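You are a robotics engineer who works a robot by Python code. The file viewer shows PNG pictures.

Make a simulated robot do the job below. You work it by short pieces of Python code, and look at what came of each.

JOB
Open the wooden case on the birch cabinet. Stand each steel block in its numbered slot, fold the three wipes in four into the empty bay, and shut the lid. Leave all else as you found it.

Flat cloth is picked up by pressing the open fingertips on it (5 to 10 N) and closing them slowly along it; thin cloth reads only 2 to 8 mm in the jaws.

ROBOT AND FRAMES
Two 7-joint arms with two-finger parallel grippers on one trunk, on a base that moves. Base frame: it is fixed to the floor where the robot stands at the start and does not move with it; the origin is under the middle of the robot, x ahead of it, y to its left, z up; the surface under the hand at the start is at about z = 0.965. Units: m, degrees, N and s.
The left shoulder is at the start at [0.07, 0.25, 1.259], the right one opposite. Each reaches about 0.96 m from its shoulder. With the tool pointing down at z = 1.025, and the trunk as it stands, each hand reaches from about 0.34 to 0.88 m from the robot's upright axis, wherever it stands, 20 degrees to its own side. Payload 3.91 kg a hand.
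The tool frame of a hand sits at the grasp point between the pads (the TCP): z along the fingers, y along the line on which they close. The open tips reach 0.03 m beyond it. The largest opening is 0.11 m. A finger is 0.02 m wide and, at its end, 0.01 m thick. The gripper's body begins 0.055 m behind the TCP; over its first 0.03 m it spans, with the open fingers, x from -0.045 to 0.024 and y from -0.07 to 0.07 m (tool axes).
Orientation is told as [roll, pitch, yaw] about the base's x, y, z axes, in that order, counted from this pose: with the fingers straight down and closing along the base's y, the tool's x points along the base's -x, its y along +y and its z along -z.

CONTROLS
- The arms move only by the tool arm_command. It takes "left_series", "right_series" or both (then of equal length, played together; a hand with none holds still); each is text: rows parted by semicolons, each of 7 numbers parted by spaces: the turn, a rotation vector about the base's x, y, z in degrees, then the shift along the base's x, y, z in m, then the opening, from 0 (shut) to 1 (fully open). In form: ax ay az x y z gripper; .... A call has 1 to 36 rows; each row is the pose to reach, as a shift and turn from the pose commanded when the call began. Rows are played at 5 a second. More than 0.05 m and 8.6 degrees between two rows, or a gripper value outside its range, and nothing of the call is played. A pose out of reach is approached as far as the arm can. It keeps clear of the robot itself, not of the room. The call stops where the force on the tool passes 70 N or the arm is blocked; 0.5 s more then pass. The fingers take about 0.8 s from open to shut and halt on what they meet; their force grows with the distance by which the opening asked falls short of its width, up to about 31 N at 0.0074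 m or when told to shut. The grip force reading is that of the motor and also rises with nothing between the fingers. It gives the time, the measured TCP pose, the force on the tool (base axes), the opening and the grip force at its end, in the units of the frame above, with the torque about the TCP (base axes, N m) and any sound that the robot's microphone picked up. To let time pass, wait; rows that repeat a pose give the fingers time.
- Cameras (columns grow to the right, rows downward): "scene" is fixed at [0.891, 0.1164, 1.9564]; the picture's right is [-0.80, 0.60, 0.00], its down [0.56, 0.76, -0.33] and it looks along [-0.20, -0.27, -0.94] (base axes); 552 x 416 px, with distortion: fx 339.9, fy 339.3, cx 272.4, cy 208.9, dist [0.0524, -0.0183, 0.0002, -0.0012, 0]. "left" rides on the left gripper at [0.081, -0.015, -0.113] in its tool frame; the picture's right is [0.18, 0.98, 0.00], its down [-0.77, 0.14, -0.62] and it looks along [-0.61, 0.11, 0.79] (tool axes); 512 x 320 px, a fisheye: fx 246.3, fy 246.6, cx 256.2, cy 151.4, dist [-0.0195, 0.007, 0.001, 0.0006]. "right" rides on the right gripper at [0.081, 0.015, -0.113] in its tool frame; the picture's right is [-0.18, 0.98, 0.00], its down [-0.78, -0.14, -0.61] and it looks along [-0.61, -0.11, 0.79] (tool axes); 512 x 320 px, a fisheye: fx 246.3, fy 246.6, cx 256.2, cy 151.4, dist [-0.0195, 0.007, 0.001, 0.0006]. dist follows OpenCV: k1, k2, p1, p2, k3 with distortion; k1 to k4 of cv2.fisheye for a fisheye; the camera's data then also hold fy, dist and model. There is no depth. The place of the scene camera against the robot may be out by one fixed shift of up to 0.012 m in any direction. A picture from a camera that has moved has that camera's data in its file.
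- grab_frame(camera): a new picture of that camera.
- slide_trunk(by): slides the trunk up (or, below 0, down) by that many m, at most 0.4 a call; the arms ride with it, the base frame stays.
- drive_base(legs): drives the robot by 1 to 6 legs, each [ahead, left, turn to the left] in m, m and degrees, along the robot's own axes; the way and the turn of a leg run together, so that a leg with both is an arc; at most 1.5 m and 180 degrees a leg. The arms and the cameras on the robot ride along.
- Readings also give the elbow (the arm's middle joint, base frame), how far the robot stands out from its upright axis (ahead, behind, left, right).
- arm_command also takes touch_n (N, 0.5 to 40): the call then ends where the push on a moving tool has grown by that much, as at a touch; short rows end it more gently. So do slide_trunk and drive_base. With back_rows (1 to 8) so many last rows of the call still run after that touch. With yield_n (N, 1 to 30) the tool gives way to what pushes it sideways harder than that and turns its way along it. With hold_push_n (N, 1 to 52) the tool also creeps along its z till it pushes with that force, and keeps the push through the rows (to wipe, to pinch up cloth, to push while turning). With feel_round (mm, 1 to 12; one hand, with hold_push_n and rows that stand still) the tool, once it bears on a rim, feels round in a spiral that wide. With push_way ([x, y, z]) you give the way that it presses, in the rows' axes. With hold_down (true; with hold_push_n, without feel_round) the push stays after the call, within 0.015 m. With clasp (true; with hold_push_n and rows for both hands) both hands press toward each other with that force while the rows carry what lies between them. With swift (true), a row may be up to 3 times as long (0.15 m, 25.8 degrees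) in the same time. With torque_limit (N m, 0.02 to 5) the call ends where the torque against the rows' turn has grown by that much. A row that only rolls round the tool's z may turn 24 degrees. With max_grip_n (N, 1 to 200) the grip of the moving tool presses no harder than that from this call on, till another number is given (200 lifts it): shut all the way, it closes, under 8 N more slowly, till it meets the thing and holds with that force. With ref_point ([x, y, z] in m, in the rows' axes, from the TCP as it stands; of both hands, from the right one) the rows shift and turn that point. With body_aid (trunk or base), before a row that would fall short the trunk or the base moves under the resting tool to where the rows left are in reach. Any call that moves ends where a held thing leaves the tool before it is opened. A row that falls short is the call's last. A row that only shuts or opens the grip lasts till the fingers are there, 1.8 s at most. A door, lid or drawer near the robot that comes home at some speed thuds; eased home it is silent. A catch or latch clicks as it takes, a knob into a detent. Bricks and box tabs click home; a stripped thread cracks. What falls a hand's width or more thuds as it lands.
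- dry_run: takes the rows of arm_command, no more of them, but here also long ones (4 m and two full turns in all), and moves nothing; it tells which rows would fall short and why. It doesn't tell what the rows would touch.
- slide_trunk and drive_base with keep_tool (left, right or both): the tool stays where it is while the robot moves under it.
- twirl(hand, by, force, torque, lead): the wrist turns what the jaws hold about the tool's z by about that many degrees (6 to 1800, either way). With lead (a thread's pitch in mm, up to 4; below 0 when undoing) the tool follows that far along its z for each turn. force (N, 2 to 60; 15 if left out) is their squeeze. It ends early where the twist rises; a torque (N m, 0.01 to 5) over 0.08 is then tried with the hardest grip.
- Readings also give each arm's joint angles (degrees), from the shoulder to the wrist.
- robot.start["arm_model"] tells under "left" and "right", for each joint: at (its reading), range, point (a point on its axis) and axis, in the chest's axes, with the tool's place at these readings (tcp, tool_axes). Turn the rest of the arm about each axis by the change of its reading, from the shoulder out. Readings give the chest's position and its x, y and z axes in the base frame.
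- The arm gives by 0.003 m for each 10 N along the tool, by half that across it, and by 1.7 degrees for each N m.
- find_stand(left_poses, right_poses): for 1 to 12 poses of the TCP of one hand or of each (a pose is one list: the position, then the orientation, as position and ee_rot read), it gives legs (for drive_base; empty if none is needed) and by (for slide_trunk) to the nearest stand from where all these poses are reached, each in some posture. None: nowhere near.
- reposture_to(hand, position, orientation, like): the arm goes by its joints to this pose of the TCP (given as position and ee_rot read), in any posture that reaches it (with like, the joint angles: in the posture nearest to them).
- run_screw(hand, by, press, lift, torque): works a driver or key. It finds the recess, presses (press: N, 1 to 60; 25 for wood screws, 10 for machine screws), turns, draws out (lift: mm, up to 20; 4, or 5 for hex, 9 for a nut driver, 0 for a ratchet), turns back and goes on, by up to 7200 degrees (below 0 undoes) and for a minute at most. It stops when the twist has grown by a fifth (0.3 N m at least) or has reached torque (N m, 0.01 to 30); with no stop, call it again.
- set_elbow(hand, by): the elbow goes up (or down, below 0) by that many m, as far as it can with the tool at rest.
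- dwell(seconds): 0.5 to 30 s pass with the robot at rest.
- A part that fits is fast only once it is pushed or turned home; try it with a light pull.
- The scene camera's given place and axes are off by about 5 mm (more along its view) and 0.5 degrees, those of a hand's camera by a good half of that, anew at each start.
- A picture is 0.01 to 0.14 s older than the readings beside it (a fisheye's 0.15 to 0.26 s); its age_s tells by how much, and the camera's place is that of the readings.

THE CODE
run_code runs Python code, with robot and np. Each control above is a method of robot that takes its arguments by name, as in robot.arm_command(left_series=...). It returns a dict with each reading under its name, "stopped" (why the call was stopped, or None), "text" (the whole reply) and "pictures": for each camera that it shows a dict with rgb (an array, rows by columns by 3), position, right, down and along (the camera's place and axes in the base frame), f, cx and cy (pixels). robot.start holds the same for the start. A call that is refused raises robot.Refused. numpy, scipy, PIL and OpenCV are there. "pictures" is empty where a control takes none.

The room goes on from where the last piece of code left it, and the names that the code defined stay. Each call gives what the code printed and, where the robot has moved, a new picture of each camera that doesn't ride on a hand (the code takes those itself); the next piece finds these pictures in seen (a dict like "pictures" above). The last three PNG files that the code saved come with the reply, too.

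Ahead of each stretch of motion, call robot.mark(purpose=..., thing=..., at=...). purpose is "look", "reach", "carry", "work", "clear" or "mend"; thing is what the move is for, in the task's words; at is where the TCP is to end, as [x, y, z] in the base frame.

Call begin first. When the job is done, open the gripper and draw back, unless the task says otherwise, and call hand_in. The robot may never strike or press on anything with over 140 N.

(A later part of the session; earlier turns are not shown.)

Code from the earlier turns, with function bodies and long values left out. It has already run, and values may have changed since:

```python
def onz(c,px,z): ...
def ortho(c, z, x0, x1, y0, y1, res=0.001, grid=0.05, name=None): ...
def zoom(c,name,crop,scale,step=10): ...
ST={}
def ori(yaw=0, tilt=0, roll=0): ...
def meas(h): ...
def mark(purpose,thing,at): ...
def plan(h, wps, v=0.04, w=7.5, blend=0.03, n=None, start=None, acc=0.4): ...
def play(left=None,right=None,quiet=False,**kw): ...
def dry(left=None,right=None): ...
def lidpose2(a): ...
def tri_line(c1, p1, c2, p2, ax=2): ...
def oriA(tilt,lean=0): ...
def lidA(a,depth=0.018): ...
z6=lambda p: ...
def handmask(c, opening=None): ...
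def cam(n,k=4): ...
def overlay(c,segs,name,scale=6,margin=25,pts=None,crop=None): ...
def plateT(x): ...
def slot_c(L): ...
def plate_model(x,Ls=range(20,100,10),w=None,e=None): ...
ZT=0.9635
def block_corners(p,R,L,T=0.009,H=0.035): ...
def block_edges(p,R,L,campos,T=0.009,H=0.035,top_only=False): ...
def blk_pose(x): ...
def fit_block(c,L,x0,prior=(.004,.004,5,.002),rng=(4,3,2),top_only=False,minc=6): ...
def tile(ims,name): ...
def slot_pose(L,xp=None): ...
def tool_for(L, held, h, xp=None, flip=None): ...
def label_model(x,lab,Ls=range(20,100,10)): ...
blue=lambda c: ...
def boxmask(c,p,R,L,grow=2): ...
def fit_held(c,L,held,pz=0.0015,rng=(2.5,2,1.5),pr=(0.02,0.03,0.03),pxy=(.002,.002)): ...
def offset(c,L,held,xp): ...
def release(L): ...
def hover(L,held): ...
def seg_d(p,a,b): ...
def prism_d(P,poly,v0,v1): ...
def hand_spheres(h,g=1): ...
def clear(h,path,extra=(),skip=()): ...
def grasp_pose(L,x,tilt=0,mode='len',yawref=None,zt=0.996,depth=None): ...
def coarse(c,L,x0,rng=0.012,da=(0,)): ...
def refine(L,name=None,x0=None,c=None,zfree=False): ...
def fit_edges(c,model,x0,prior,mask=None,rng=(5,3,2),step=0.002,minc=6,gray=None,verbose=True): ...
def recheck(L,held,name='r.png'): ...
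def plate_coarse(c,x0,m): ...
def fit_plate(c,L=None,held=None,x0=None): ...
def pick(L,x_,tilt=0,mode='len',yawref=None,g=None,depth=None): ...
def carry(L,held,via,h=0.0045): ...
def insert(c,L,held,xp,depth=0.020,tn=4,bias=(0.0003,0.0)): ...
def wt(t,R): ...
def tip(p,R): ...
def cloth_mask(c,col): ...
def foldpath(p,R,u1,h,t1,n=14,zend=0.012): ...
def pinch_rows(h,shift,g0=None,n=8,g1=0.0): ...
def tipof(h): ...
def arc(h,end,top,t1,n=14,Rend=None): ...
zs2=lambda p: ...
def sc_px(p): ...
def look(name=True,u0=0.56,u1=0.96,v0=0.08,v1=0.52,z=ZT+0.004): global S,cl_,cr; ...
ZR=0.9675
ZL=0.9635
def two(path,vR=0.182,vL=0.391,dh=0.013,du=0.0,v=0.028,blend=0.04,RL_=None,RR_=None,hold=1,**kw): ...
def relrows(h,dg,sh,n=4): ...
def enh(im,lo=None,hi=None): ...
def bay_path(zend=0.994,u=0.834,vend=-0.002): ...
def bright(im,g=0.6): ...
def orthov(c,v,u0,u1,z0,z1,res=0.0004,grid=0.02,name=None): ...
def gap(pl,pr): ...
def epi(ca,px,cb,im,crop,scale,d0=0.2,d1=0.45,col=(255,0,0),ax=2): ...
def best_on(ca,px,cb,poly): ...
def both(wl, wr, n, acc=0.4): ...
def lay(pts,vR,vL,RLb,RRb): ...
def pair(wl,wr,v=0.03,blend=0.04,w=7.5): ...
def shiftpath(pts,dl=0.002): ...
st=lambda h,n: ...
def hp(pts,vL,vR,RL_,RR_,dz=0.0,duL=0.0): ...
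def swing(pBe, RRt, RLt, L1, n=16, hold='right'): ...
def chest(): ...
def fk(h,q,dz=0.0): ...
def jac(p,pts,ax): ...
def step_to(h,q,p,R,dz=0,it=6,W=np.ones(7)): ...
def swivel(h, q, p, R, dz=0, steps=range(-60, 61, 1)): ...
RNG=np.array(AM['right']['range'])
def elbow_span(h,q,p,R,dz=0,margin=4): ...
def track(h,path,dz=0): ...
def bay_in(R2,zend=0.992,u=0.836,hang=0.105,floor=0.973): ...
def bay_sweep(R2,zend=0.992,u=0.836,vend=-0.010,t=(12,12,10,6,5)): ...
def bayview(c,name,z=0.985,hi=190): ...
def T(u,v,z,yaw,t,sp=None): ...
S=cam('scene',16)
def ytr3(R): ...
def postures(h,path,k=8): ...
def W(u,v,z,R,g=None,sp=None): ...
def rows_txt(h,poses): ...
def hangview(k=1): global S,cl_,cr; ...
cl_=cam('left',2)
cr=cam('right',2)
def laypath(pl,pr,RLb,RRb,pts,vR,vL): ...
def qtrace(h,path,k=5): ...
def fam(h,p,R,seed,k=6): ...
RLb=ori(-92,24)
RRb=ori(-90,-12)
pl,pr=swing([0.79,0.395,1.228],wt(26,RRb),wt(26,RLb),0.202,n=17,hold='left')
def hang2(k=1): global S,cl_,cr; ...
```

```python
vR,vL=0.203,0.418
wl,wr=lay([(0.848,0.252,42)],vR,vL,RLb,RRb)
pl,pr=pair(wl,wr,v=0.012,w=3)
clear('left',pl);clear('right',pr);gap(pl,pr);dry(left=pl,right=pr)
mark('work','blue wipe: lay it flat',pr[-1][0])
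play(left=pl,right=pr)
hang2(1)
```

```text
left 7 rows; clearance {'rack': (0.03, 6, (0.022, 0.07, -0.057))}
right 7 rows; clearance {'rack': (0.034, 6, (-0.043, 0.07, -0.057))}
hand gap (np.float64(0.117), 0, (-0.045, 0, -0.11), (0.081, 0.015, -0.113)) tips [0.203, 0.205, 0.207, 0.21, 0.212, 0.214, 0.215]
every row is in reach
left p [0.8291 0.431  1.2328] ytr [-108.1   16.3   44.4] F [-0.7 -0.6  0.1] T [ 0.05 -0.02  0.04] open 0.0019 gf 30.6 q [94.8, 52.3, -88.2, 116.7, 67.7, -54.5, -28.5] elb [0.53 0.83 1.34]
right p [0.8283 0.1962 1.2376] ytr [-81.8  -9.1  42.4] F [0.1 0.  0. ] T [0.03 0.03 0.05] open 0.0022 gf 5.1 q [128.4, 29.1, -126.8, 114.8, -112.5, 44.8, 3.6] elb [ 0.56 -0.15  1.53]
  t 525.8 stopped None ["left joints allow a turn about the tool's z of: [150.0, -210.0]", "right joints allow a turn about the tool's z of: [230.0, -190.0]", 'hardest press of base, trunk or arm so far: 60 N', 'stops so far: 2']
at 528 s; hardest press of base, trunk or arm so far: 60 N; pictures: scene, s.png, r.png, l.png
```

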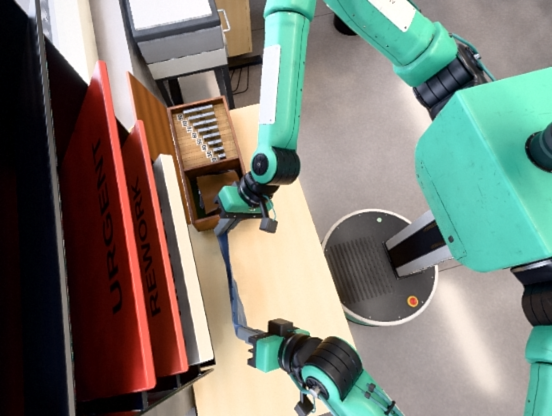

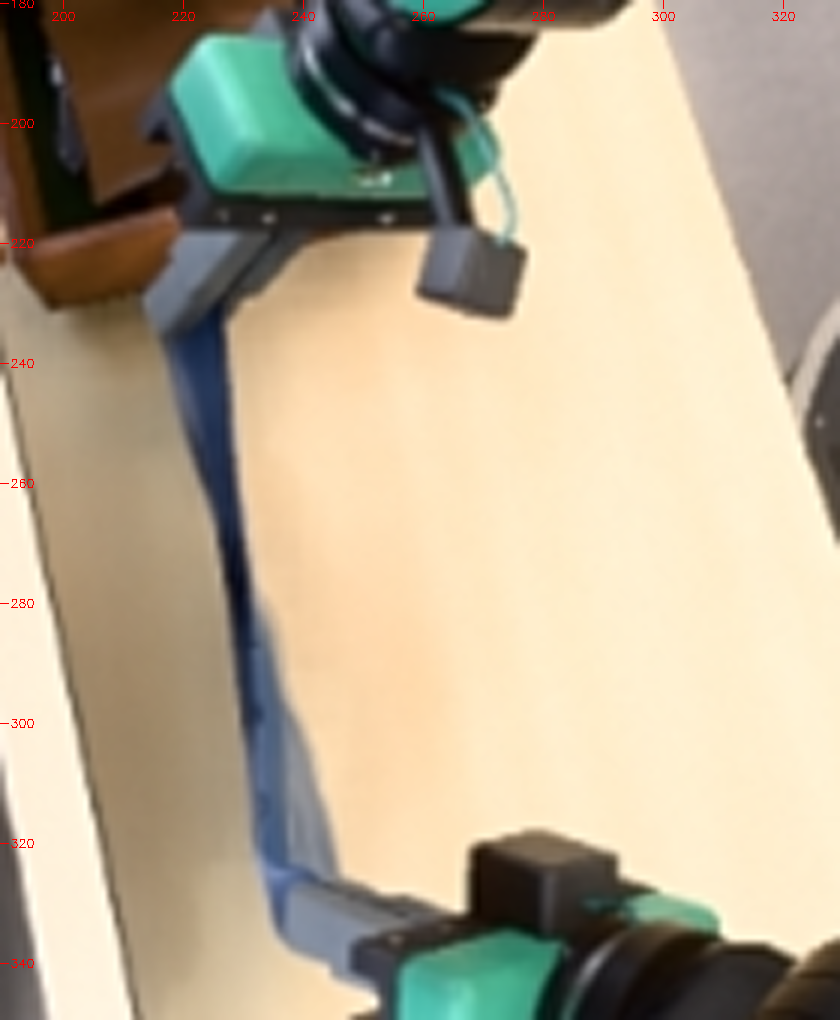

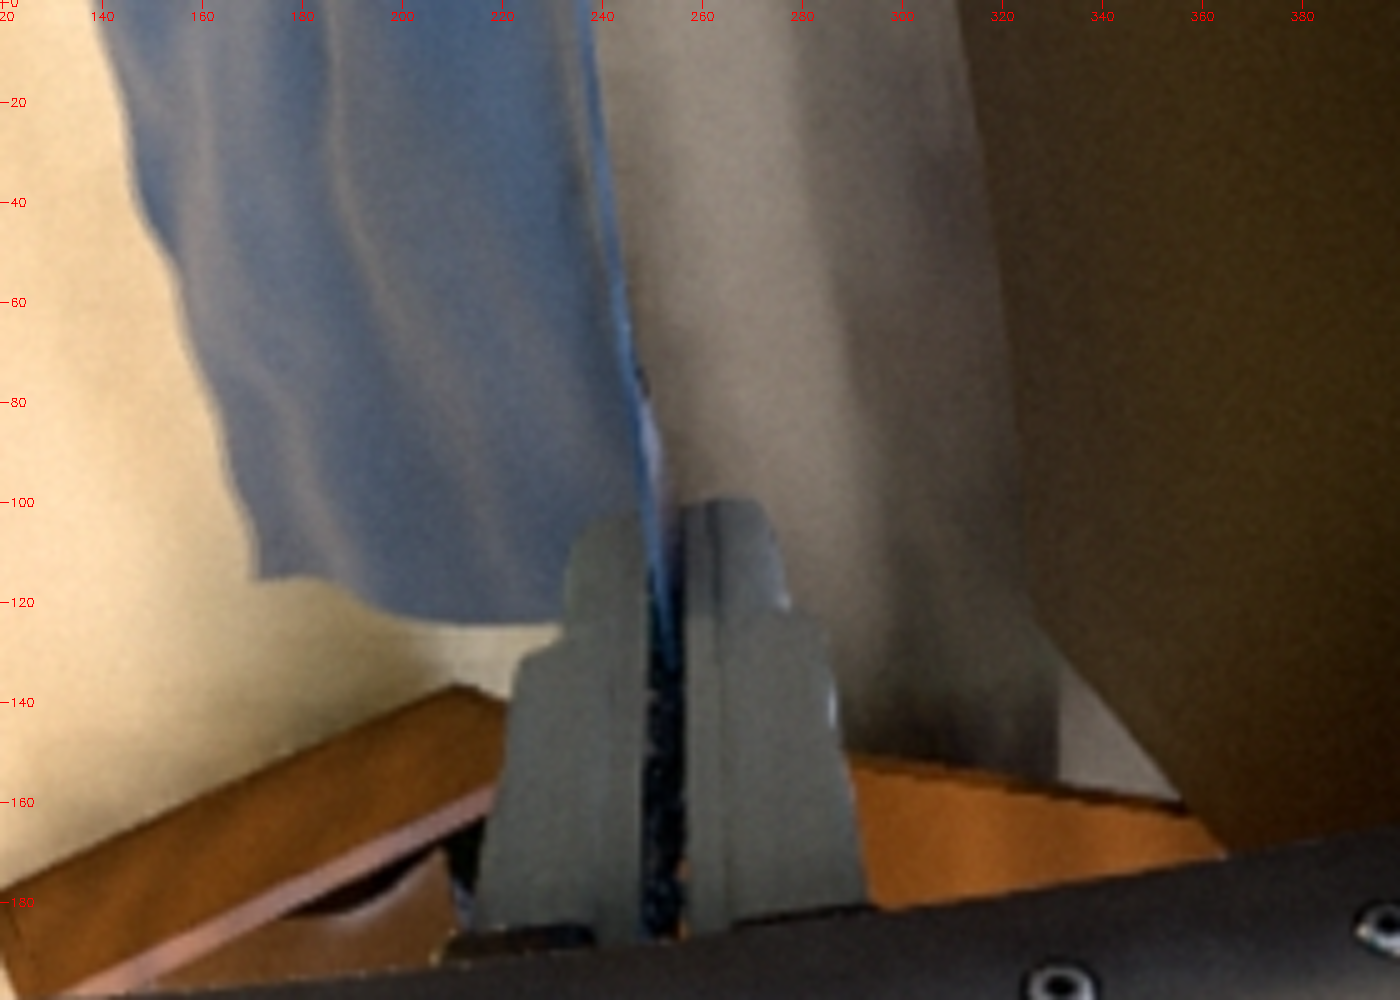

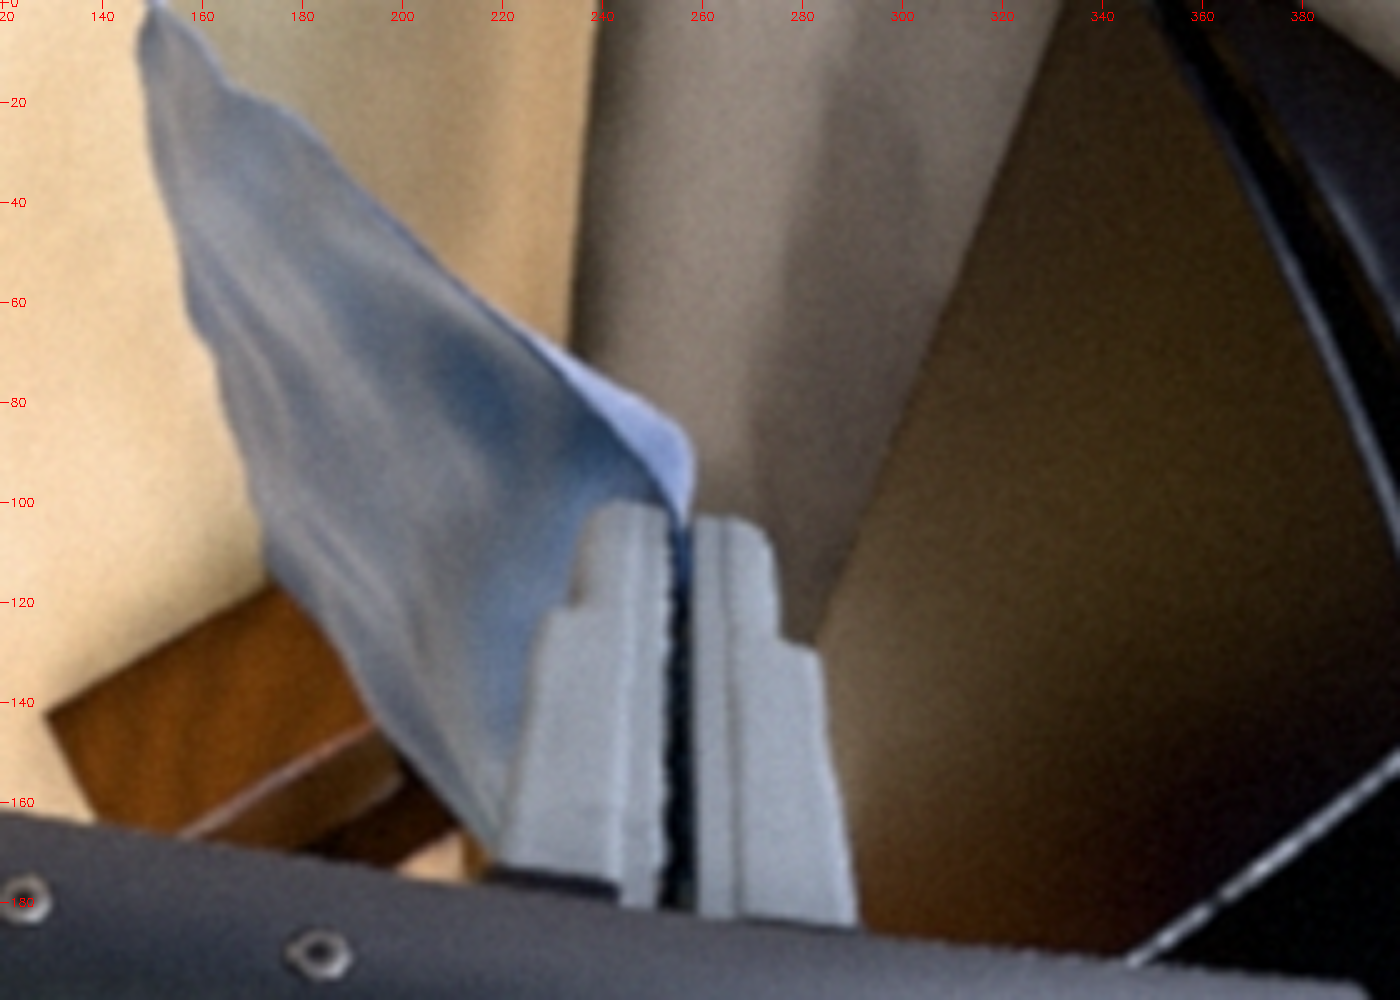

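```python
wl,wr=lay([(0.835,0.220,42),(0.788,0.172,40),(0.70,0.085,33),(0.632,0.025,27)],vR,vL,RLb,RRb)
pl,pr=pair(wl,wr,v=0.021,blend=0.04)
track('left',pl);track('right',pr);clear('left',pl);clear('right',pr);gap(pl,pr);dry(left=pl,right=pr)
```

```text
left lowest elbow [0.48 0.87 1.24] row 15 | least joint margin 4 (joint 4, row 15) | end q [  70.   60. -100.  140.   37.  -55.   -4.]
right lowest elbow [ 0.63 -0.13  1.39] row 15 | least joint margin 6 (joint 4, row 15) | end q [ 103.   26. -131.  138. -144.   61.   37.]
left 16 rows; clearance {'rack': (0.034, 0, (0.022, 0.07, -0.057))}
right 16 rows; clearance {'rack': (0.038, 0, (-0.043, 0.07, -0.057))}
hand gap (np.float64(0.13), 15, (-0.045, 0, -0.11), (0.081, 0.015, -0.113)) tips [0.215, 0.215, 0.215, 0.215, 0.215, 0.215, 0.215, 0.215, 0.215, 0.215, 0.215, 0.215, 0.215, 0.215, 0.215, 0.215]
every row is in reach
at 528 s; hardest press of base, trunk or arm so far: 60 N; pictures: scene
```

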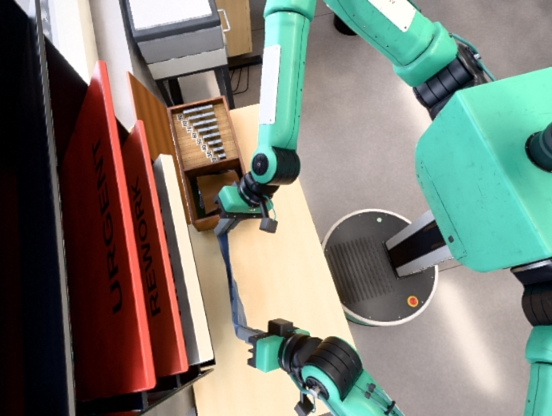

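```python
mark('work','blue wipe: lay it flat',pr[-1][0])
play(left=pl,right=pr)
look(True,0.55,0.95,0.1,0.55)
```

```text
left p [0.6192 0.4312 1.0102] ytr [-103.3   20.4   29. ] F [-0.6 -0.6 -0.1] T [-0.02 -0.11  0.  ] open 0.0019 gf 31.1 q [70.0, 60.1, -100.6, 139.5, 36.1, -54.0, -4.4] elb [0.48 0.87 1.24]
right p [0.619  0.1963 1.0157] ytr [-84.5 -10.8  27.1] F [0.3 0.6 0.2] T [0.02 0.02 0.01] open 0.0022 gf 5.3 q [98.6, 30.0, -127.0, 137.3, -142.9, 63.5, 31.8] elb [ 0.62 -0.16  1.36]
  t 531.5 stopped None ["left joints allow a turn about the tool's z of: [200.0, -260.0]", "right joints allow a turn about the tool's z of: [210.0, -230.0]", 'hardest press of base, trunk or arm so far: 60 N', 'stops so far: 2']
at 531 s; hardest press of base, trunk or arm so far: 60 N; pictures: scene, s.png, l.png, r.png
```

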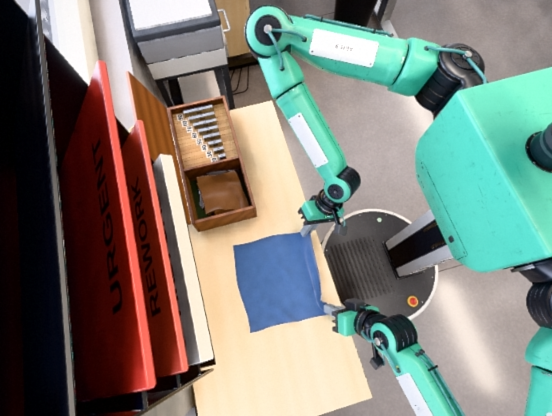

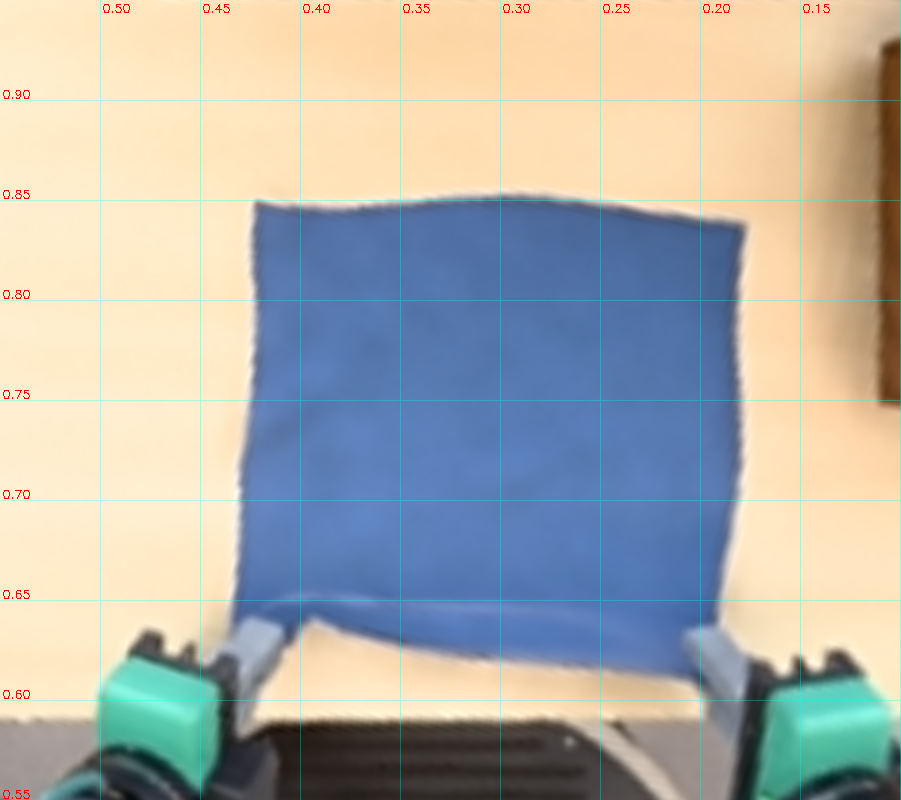

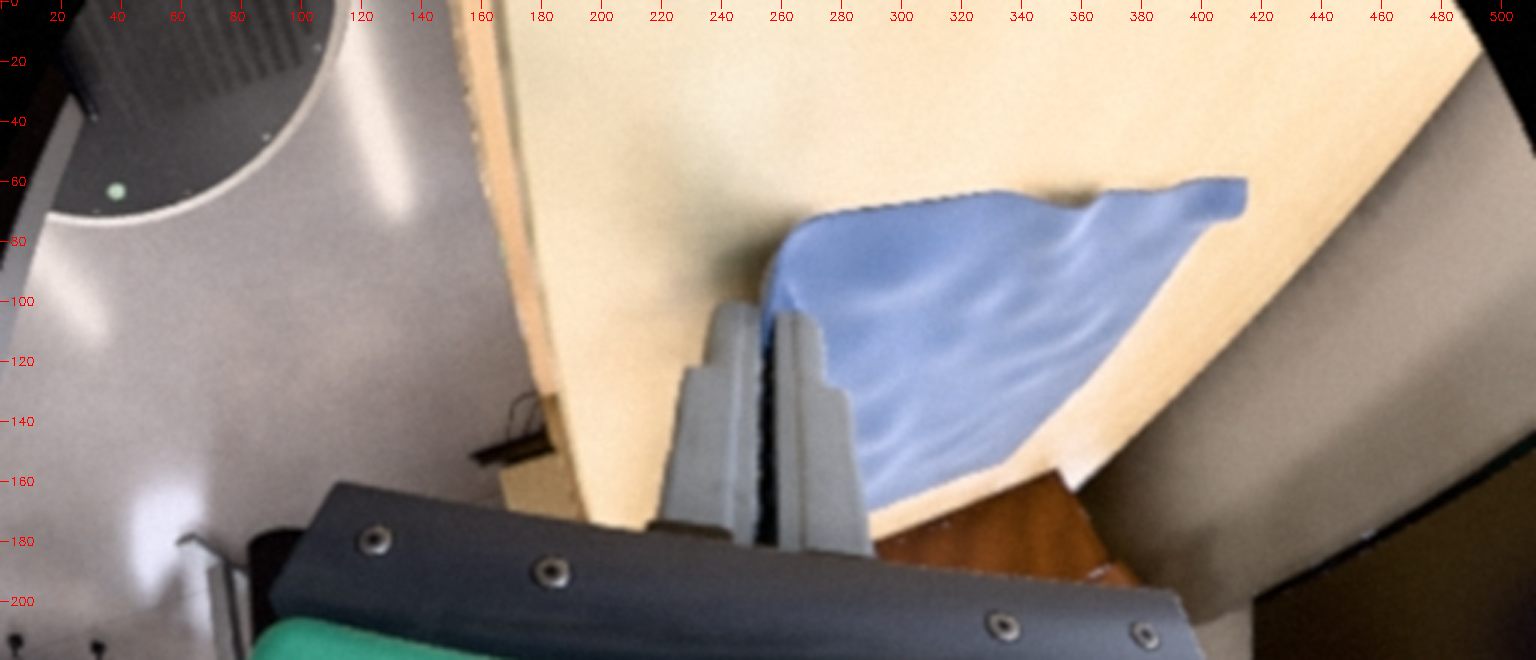

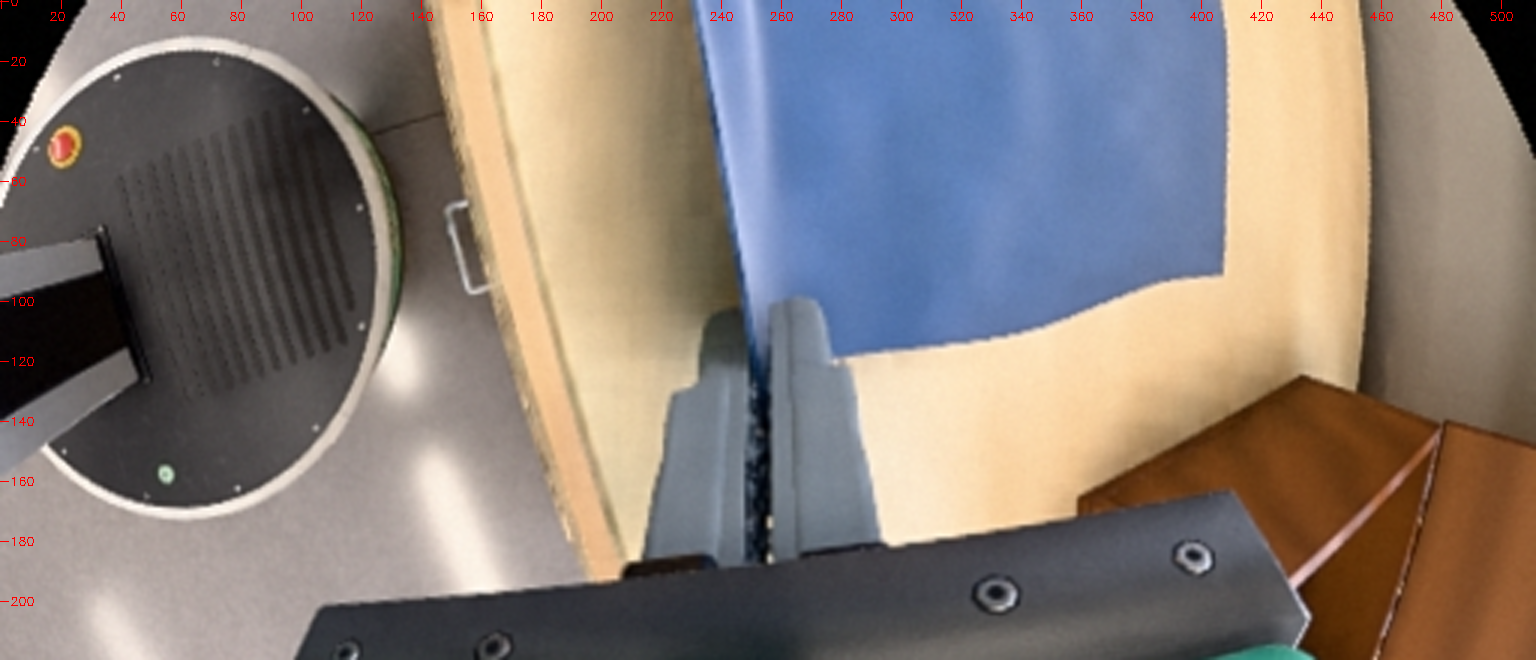

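```python
def pp_(u,h,t,g,RL_,RR_,vl=None,vr=None):
    Rl=wt(t,RL_);Rr=wt(t,RR_)
    return (tip([u,vl or vL,ZL+h+0.003],Rl),Rl,g),(tip([u,vr or vR,ZR+h],Rr),Rr,g)
RL2=ori(-91,18);RR2=ori(-90,-9)
seq=[pp_(0.625,0.018,26,0,ori(-92,22),RRb),pp_(0.617,0.012,24,0,RL2,RR2),pp_(0.613,0.013,23,0.08,RL2,RR2),pp_(0.606,0.016,21,0.2,RL2,RR2),pp_(0.597,0.017,18,0.26,RL2,RR2),pp_(0.586,0.018,14,0.26,RL2,RR2),pp_(0.578,0.024,11,0.26,RL2,RR2)]
pl=[s[0] for s in seq];pr=[s[1] for s in seq]
RLp=ori(-90,3);RRp=ori(-90,-3)
a=pp_(0.59,0.055,6,0.35,ori(-90,12),ori(-90,-6));b=pp_(0.72,0.045,0,0.47,RLp,RRp,0.410,0.205)
n=9
pl+=plan('left',[a[0],b[0]],v=0.025,n=n,start=pl[-1]);pr+=plan('right',[a[1],b[1]],v=0.025,n=n,start=pr[-1])
track('left',pl);track('right',pr);clear('left',pl);clear('right',pr);gap(pl,pr);dry(left=pl,right=pr)
```

```text
left lowest elbow [0.5  0.85 1.23] row 1 | least joint margin 2 (joint 4, row 6) | end q [ 84.  39. -96. 112.  83. -80. -16.]
right lowest elbow [ 0.62 -0.15  1.36] row 0 | least joint margin 6 (joint 4, row 4) | end q [ 105.   25. -121.  109.  -84.   60.  -12.]
left 16 rows; clearance {}
right 16 rows; clearance {}
hand gap (np.float64(0.042), 15, (-0.045, 0, -0.11), (0.081, 0.015, -0.113)) tips [0.215, 0.215, 0.215, 0.215, 0.215, 0.215, 0.215, 0.215, 0.215, 0.214, 0.212, 0.21, 0.209, 0.207, 0.206, 0.205]
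every row is in reach
at 531 s; hardest press of base, trunk or arm so far: 60 N; pictures: scene
```

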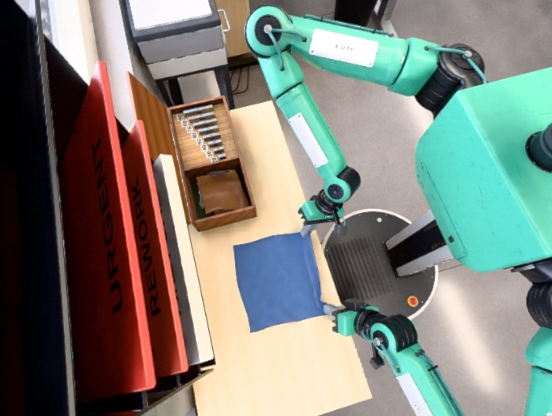

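```python
mark('clear','blue wipe: let go of the corners',pr[6][0])
play(left=pl[:8],right=pr[:8],quiet=True)
S1=cam('scene',4)
mark('reach','blue wipe: middle line',pr[-1][0])
play(left=pl[8:],right=pr[8:])
look(True,0.55,0.95,0.1,0.55)
ortho(S1,ZT+0.003,0.55,0.9,0.12,0.5,res=0.0004,grid=0.02,name='s.png');
```

```text
left p [0.7187 0.4116 1.0383] ytr [-90.2   3.1   0. ] F [-0.6  0.4 -0.2] T [-0.06 -0.08  0.01] open 0.0508 gf 0.0 q [84.3, 39.6, -96.7, 112.6, 82.6, -79.1, -16.3] elb [0.59 0.77 1.28]
right p [0.7202 0.2023 1.0387] ytr [-90.   -3.3  -0.2] F [ 0.2 -0.3  0.1] T [ 0.03  0.02 -0.02] open 0.0521 gf 0.0 q [103.8, 25.7, -120.4, 109.0, -84.5, 60.0, -11.9] elb [ 0.63 -0.13  1.4 ]
  t 536.3 stopped None ["left joints allow a turn about the tool's z of: [150.0, -190.0]", "right joints allow a turn about the tool's z of: [190.0, -160.0]", 'hardest press of base, trunk or arm so far: 60 N', 'stops so far: 2']
at 536 s; hardest press of base, trunk or arm so far: 60 N; pictures: scene, l.png, r.png, s.png
```

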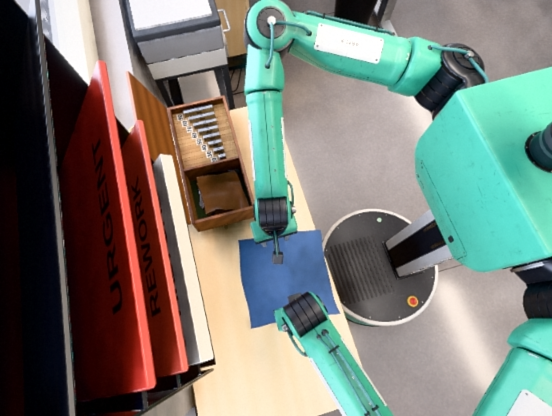

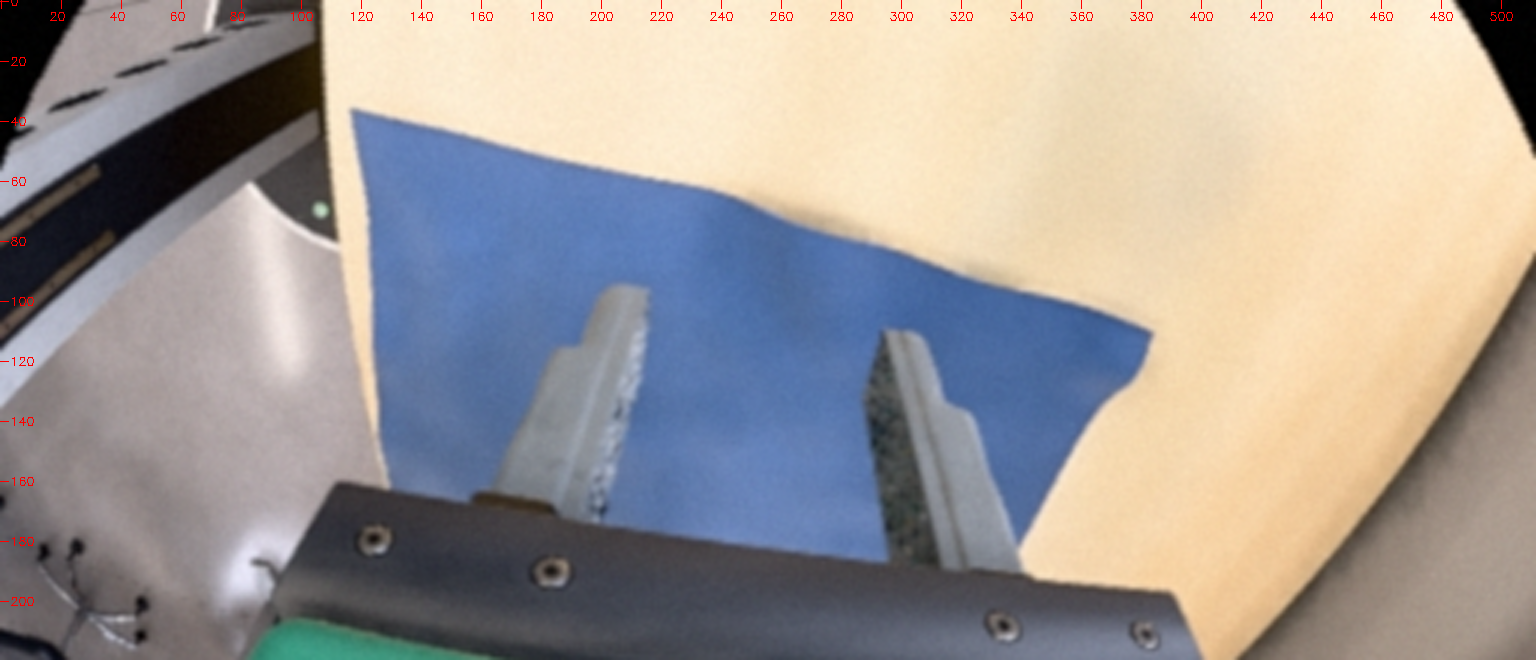

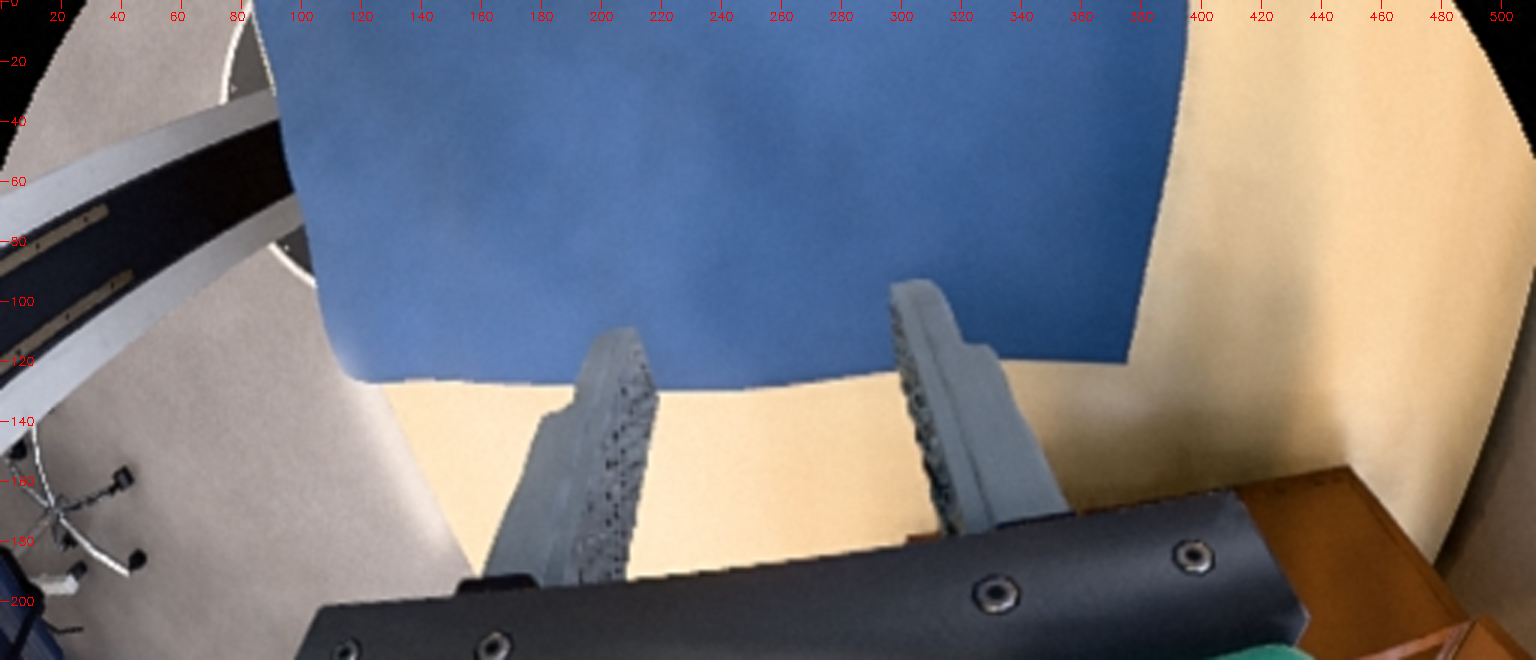

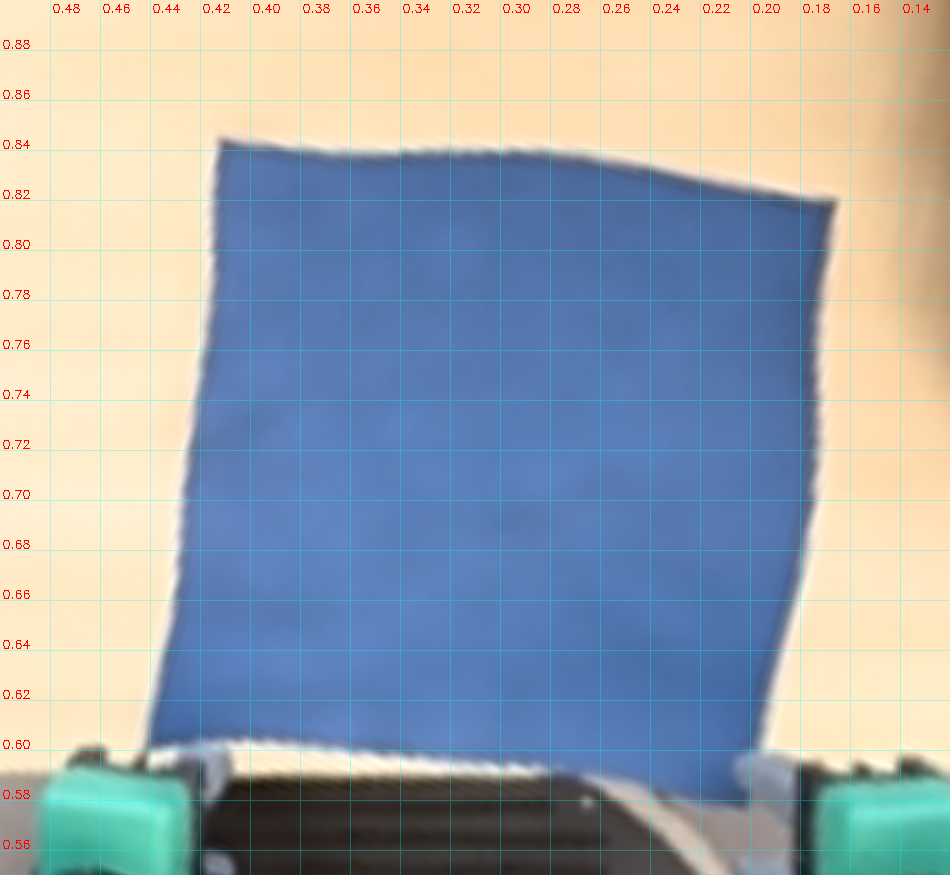

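```python
A=[onz(cl_,px,ZL+0.001) for px in [(116.5,35.5),(122,70),(124,110),(384,110.5),(377,127),(360,148),(240,64),(300,84)]]
B=[onz(cr,px,ZR+0.001) for px in [(117,126),(106,100),(96,50),(375.5,120.5),(386,70),(396,10),(240,129.5),(290,124),(170,127)]]
print(np.round(A,4));print(np.round(B,4))
ortho(cl_,ZL+0.001,0.56,0.88,0.3,0.47,res=0.0003,grid=0.02,name='l.png');ortho(cr,ZR+0.001,0.56,0.88,0.13,0.3,res=0.0003,grid=0.02,name='r.png');
```

```text
[[0.5974 0.443  0.9645]
 [0.6005 0.4111 0.9645]
 [0.5973 0.3688 0.9645]
 [0.8405 0.4125 0.9645]
 [0.8421 0.3931 0.9645]
 [0.8355 0.3644 0.9645]
 [0.7033 0.4268 0.9645]
 [0.7539 0.4187 0.9645]]
[[0.5857 0.1995 0.9685]
 [0.5861 0.2271 0.9685]
 [0.5954 0.2733 0.9685]
 [0.8198 0.1636 0.9685]
 [0.8278 0.2099 0.9685]
 [0.838  0.2597 0.9685]
 [0.7002 0.1731 0.9685]
 [0.7424 0.1713 0.9685]
 [0.64   0.187  0.9685]]
at 536 s; hardest press of base, trunk or arm so far: 60 N; pictures: l.png, r.png
```

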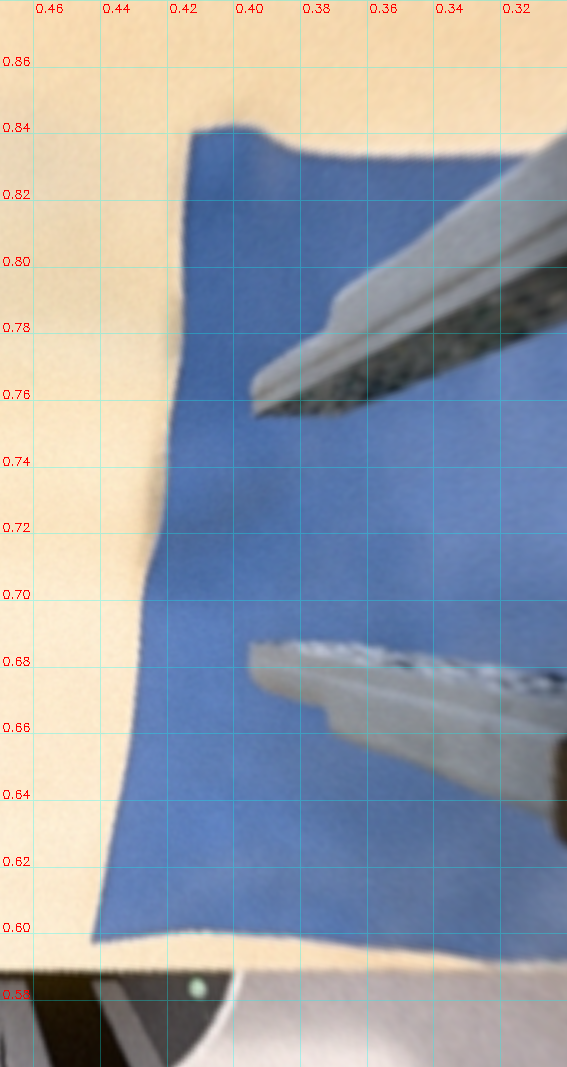

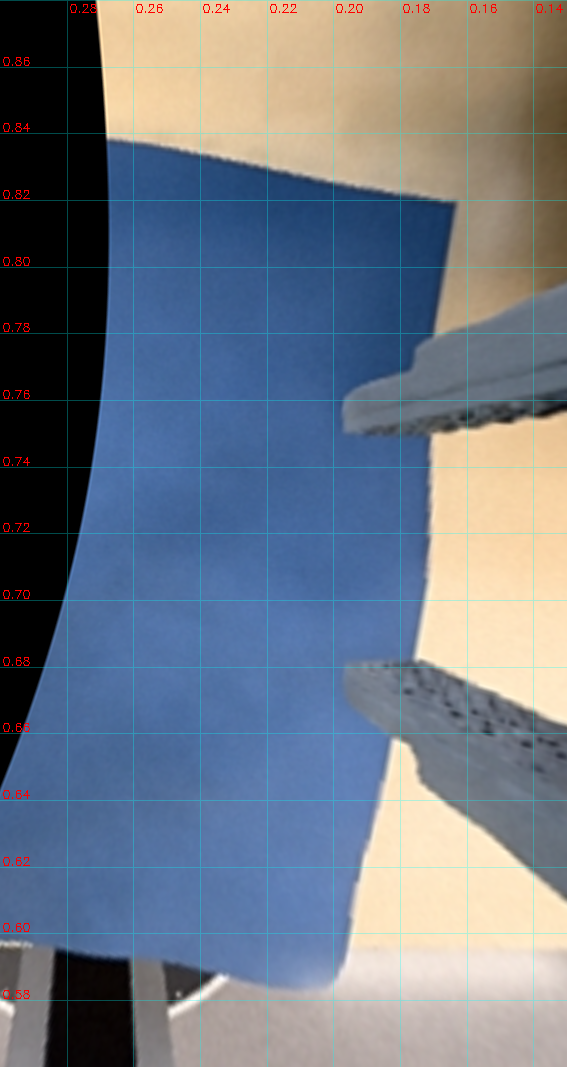

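```python
RLp=ori(-96,3);RRp=ori(-96,-3)
tl=tip([0.7168,0.4015,ZL+0.0065],RLp);tr=tip([0.6988,0.1975,ZR+0.004],RRp)
pl,pr=pair([(tl+[0,0,0.012],RLp,0.47),(tl,RLp,0.47,0.008)],[(tr+[0,0,0.012],RRp,0.47),(tr,RRp,0.47,0.008)],v=0.018,blend=0.01)
track('left',pl);track('right',pr);clear('left',pl);clear('right',pr);gap(pl,pr)
mark('reach','blue wipe: middle line',tr)
play(left=pl,right=pr,quiet=True)
mark('work','blue wipe: pinch the middle line',tr-[0,0,0.003])
play(left=st('left',4),right=st('right',4),hold_push_n=8)
play(left=pinch_rows('left',[0,0,0],n=8),right=pinch_rows('right',[0,0,0],n=8),hold_push_n=8)
look(True,0.55,0.9,0.1,0.5)
```

```text
left lowest elbow [0.6  0.76 1.26] row 4 | least joint margin 32 (joint 4, row 0) | end q [ 81.  38. -99. 111.  79. -76. -21.]
right lowest elbow [ 0.63 -0.13  1.38] row 4 | least joint margin 23 (joint 3, row 4) | end q [ 101.   26. -124.  112.  -91.   57.   -1.]
left 5 rows; clearance {}
right 5 rows; clearance {'case': (0.031, 4, (-0.043, 0.07, -0.057))}
hand gap (np.float64(0.042), 0, (-0.045, 0, -0.11), (0.081, 0.015, -0.113)) tips [0.205, 0.204, 0.205, 0.205, 0.205]
left p [0.7165 0.4032 0.996 ] ytr [-95.8   2.7  -0.1] F [-0.4  0.6  8.6] T [ 0.02 -0.02  0.  ] open 0.0508 gf 0.0 q [80.6, 37.4, -98.8, 110.1, 78.7, -76.5, -21.3] elb [0.6  0.76 1.26]
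right p [0.6997 0.1947 0.9992] ytr [-95.9  -3.1   0. ] F [-0.5 -1.3  7.4] T [-0.12 -0.17 -0.04] open 0.0518 gf 0.0 q [101.3, 25.5, -124.1, 111.3, -90.8, 56.1, -1.3] elb [ 0.63 -0.13  1.38]
  t 538.7 stopped None ["left joints allow a turn about the tool's z of: [150.0, -200.0]", "right joints allow a turn about the tool's z of: [170.0, -170.0]", 'hardest press of base, trunk or arm so far: 60 N', 'stops so far: 2']
left p [0.7171 0.403  0.996 ] ytr [-95.9   2.8   0. ] F [0.6 0.2 7.5] T [ 0.01 -0.05 -0.02] open 0.0025 gf 25.9 q [80.5, 37.5, -98.7, 110.1, 78.6, -76.5, -21.5] elb [0.6  0.76 1.26]
right p [0.6993 0.1949 0.999 ] ytr [-96.1  -2.9  -0.1] F [ 0.1 -1.3 10.1] T [-0.13  0.04 -0.01] open 0.0025 gf 31.1 q [101.2, 25.4, -124.0, 111.3, -90.7, 56.4, -1.1] elb [ 0.63 -0.13  1.38]
  t 542.3 stopped None ["left joints allow a turn about the tool's z of: [150.0, -200.0]", "right joints allow a turn about the tool's z of: [170.0, -170.0]", 'hardest press of base, trunk or arm so far: 60 N', 'stops so far: 2']
at 542 s; hardest press of base, trunk or arm so far: 60 N; pictures: scene, s.png, l.png, r.png
```

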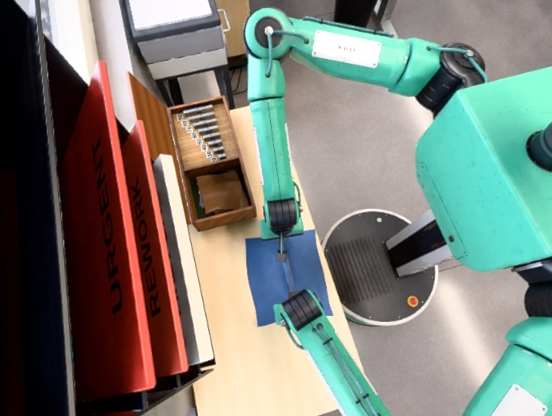

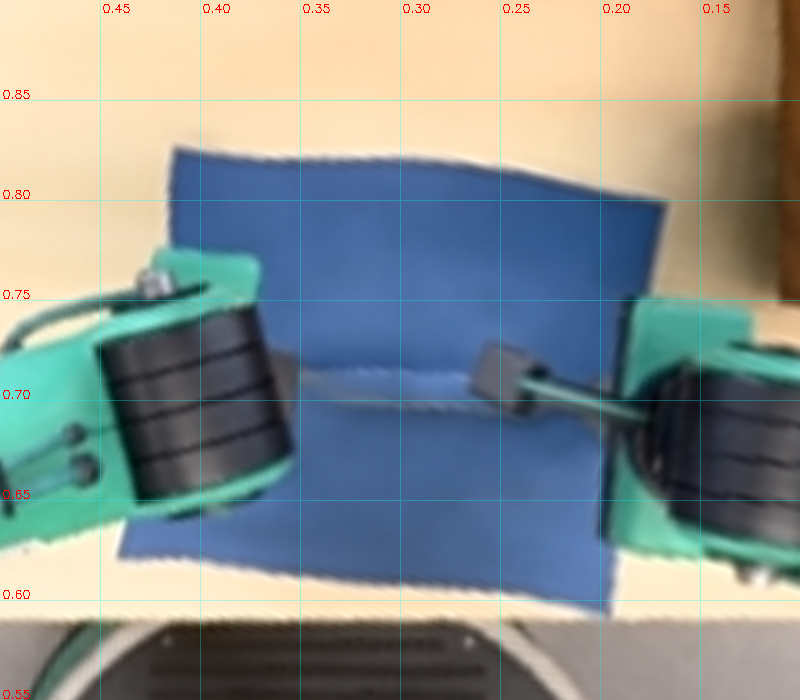

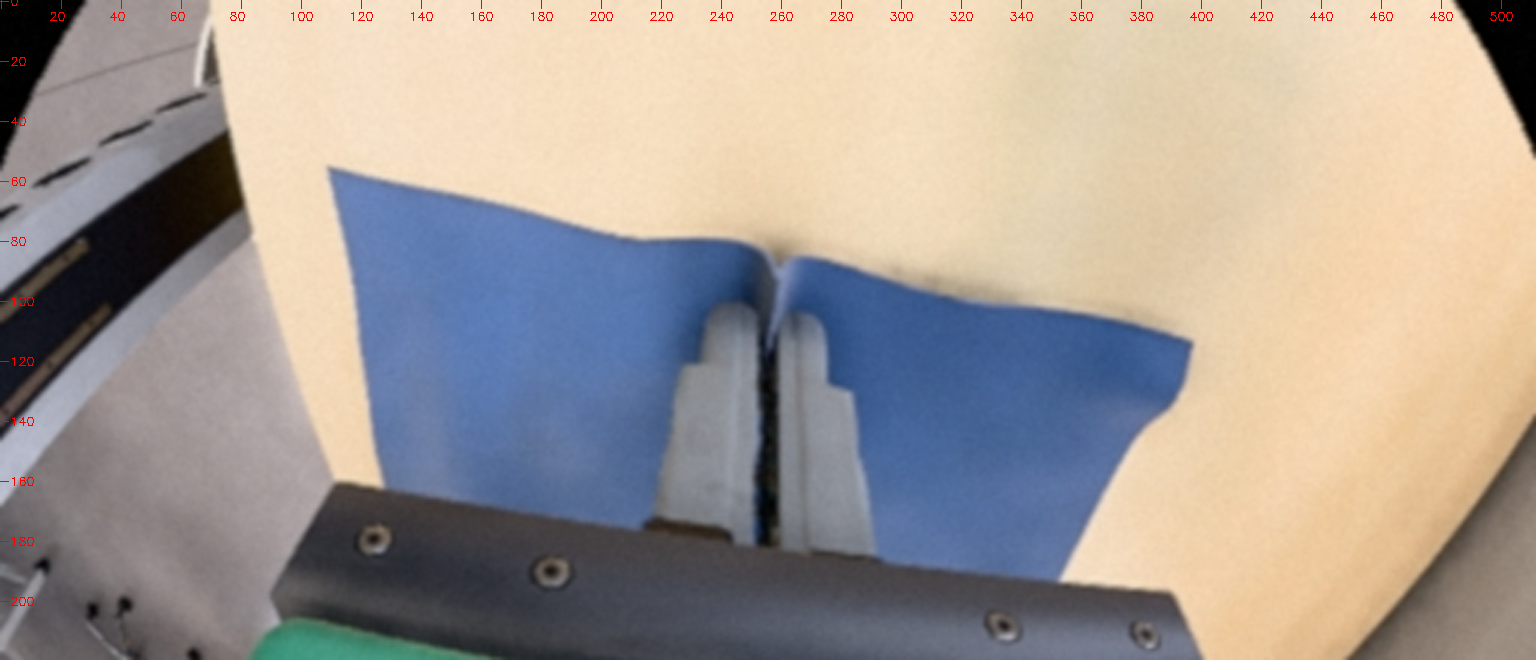

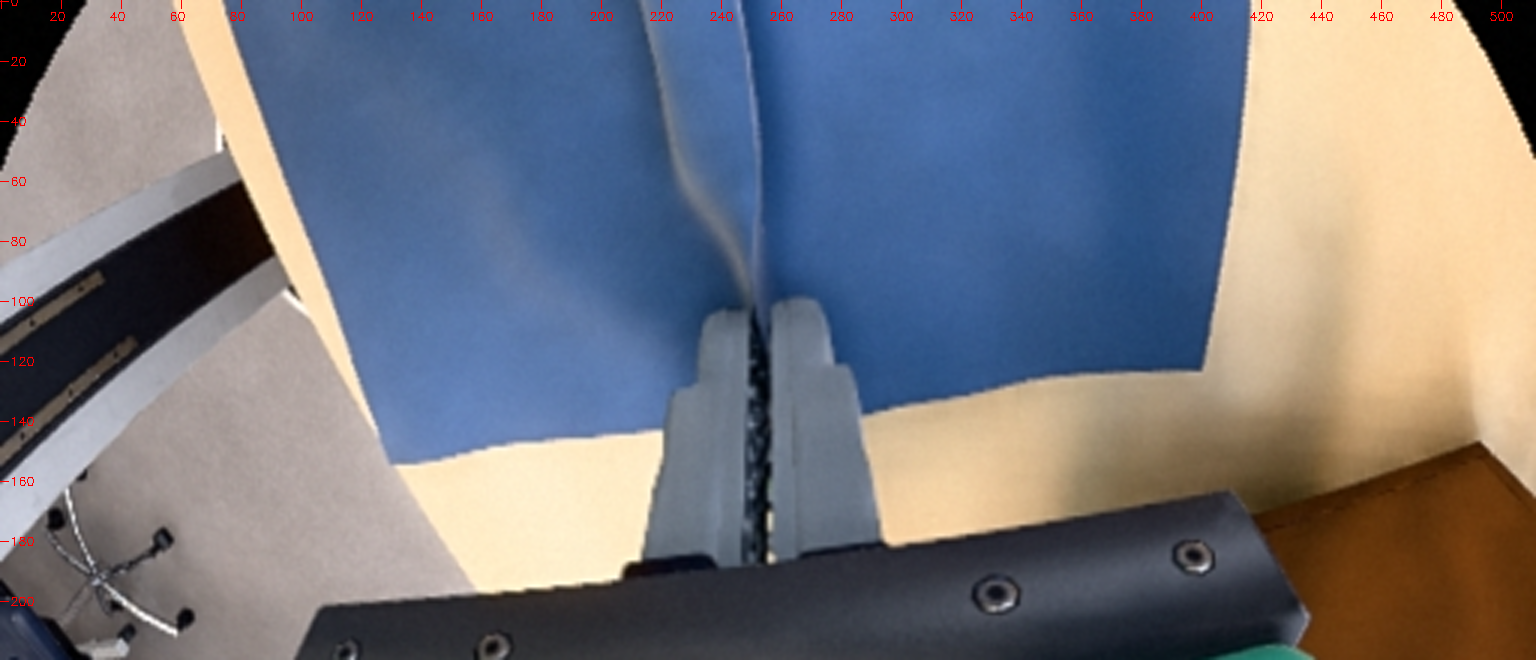

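```python
print(np.linalg.norm(tipof('left')-tipof('right')))
RL=ori(-90,3);RR=ori(-90,-3)
RLm=ori(-95,3);RRm=ori(-95,-3)
vL,vR=0.411,0.202
wl=[(tip([0.713,0.405,ZL+0.045],RLm),RLm,0),(tip([0.690,vL,ZL+0.127],RL),RL,0)]
wr=[(tip([0.698,0.1975,ZR+0.045],RRm),RRm,0),(tip([0.690,vR,ZR+0.127],RR),RR,0)]
pl,pr=pair(wl,wr,v=0.02,blend=0.03)
pl=st('left',1)+pl;pr=st('right',1)+pr
track('left',pl);track('right',pr);gap(pl,pr);clear('left',pl);clear('right',pr)
mark('work','blue wipe: first fold',pr[-1][0])
play(left=pl,right=pr)
look(True,0.55,0.9,0.1,0.5)
```

```text
0.20585268856204686
left lowest elbow [0.6  0.76 1.26] row 0 | least joint margin 25 (joint 4, row 8) | end q [ 91.  42. -92. 119.  90. -86. -12.]
right lowest elbow [ 0.63 -0.13  1.38] row 0 | least joint margin 23 (joint 3, row 0) | end q [ 112.   29. -116.  116.  -78.   66.  -10.]
hand gap (np.float64(0.043), 0, (-0.045, 0, -0.11), (0.081, 0.015, -0.113)) tips [0.206, 0.206, 0.207, 0.208, 0.208, 0.208, 0.209, 0.209, 0.209]
left 9 rows; clearance {}
right 9 rows; clearance {'case': (0.029, 0, (-0.043, 0.07, -0.057))}
left p [0.6894 0.4134 1.1172] ytr [-90.1   3.3   0. ] F [-0.5 -0.6 -0.1] T [-0.06 -0.06 -0.03] open 0.0025 gf 25.6 q [90.2, 41.9, -91.7, 119.4, 89.8, -85.3, -12.4] elb [0.59 0.78 1.32]
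right p [0.6902 0.201  1.1211] ytr [-90.3  -3.4  -0.3] F [0.2 1.1 0. ] T [-0.01  0.02 -0.04] open 0.0025 gf 30.9 q [111.9, 28.9, -116.1, 115.8, -77.8, 65.3, -9.8] elb [ 0.61 -0.15  1.44]
  t 544.6 stopped None ["left joints allow a turn about the tool's z of: [160.0, -180.0]", "right joints allow a turn about the tool's z of: [200.0, -160.0]", 'hardest press of base, trunk or arm so far: 60 N', 'stops so far: 2']
at 546 s; hardest press of base, trunk or arm so far: 60 N; pictures: scene, s.png, l.png, r.png
```

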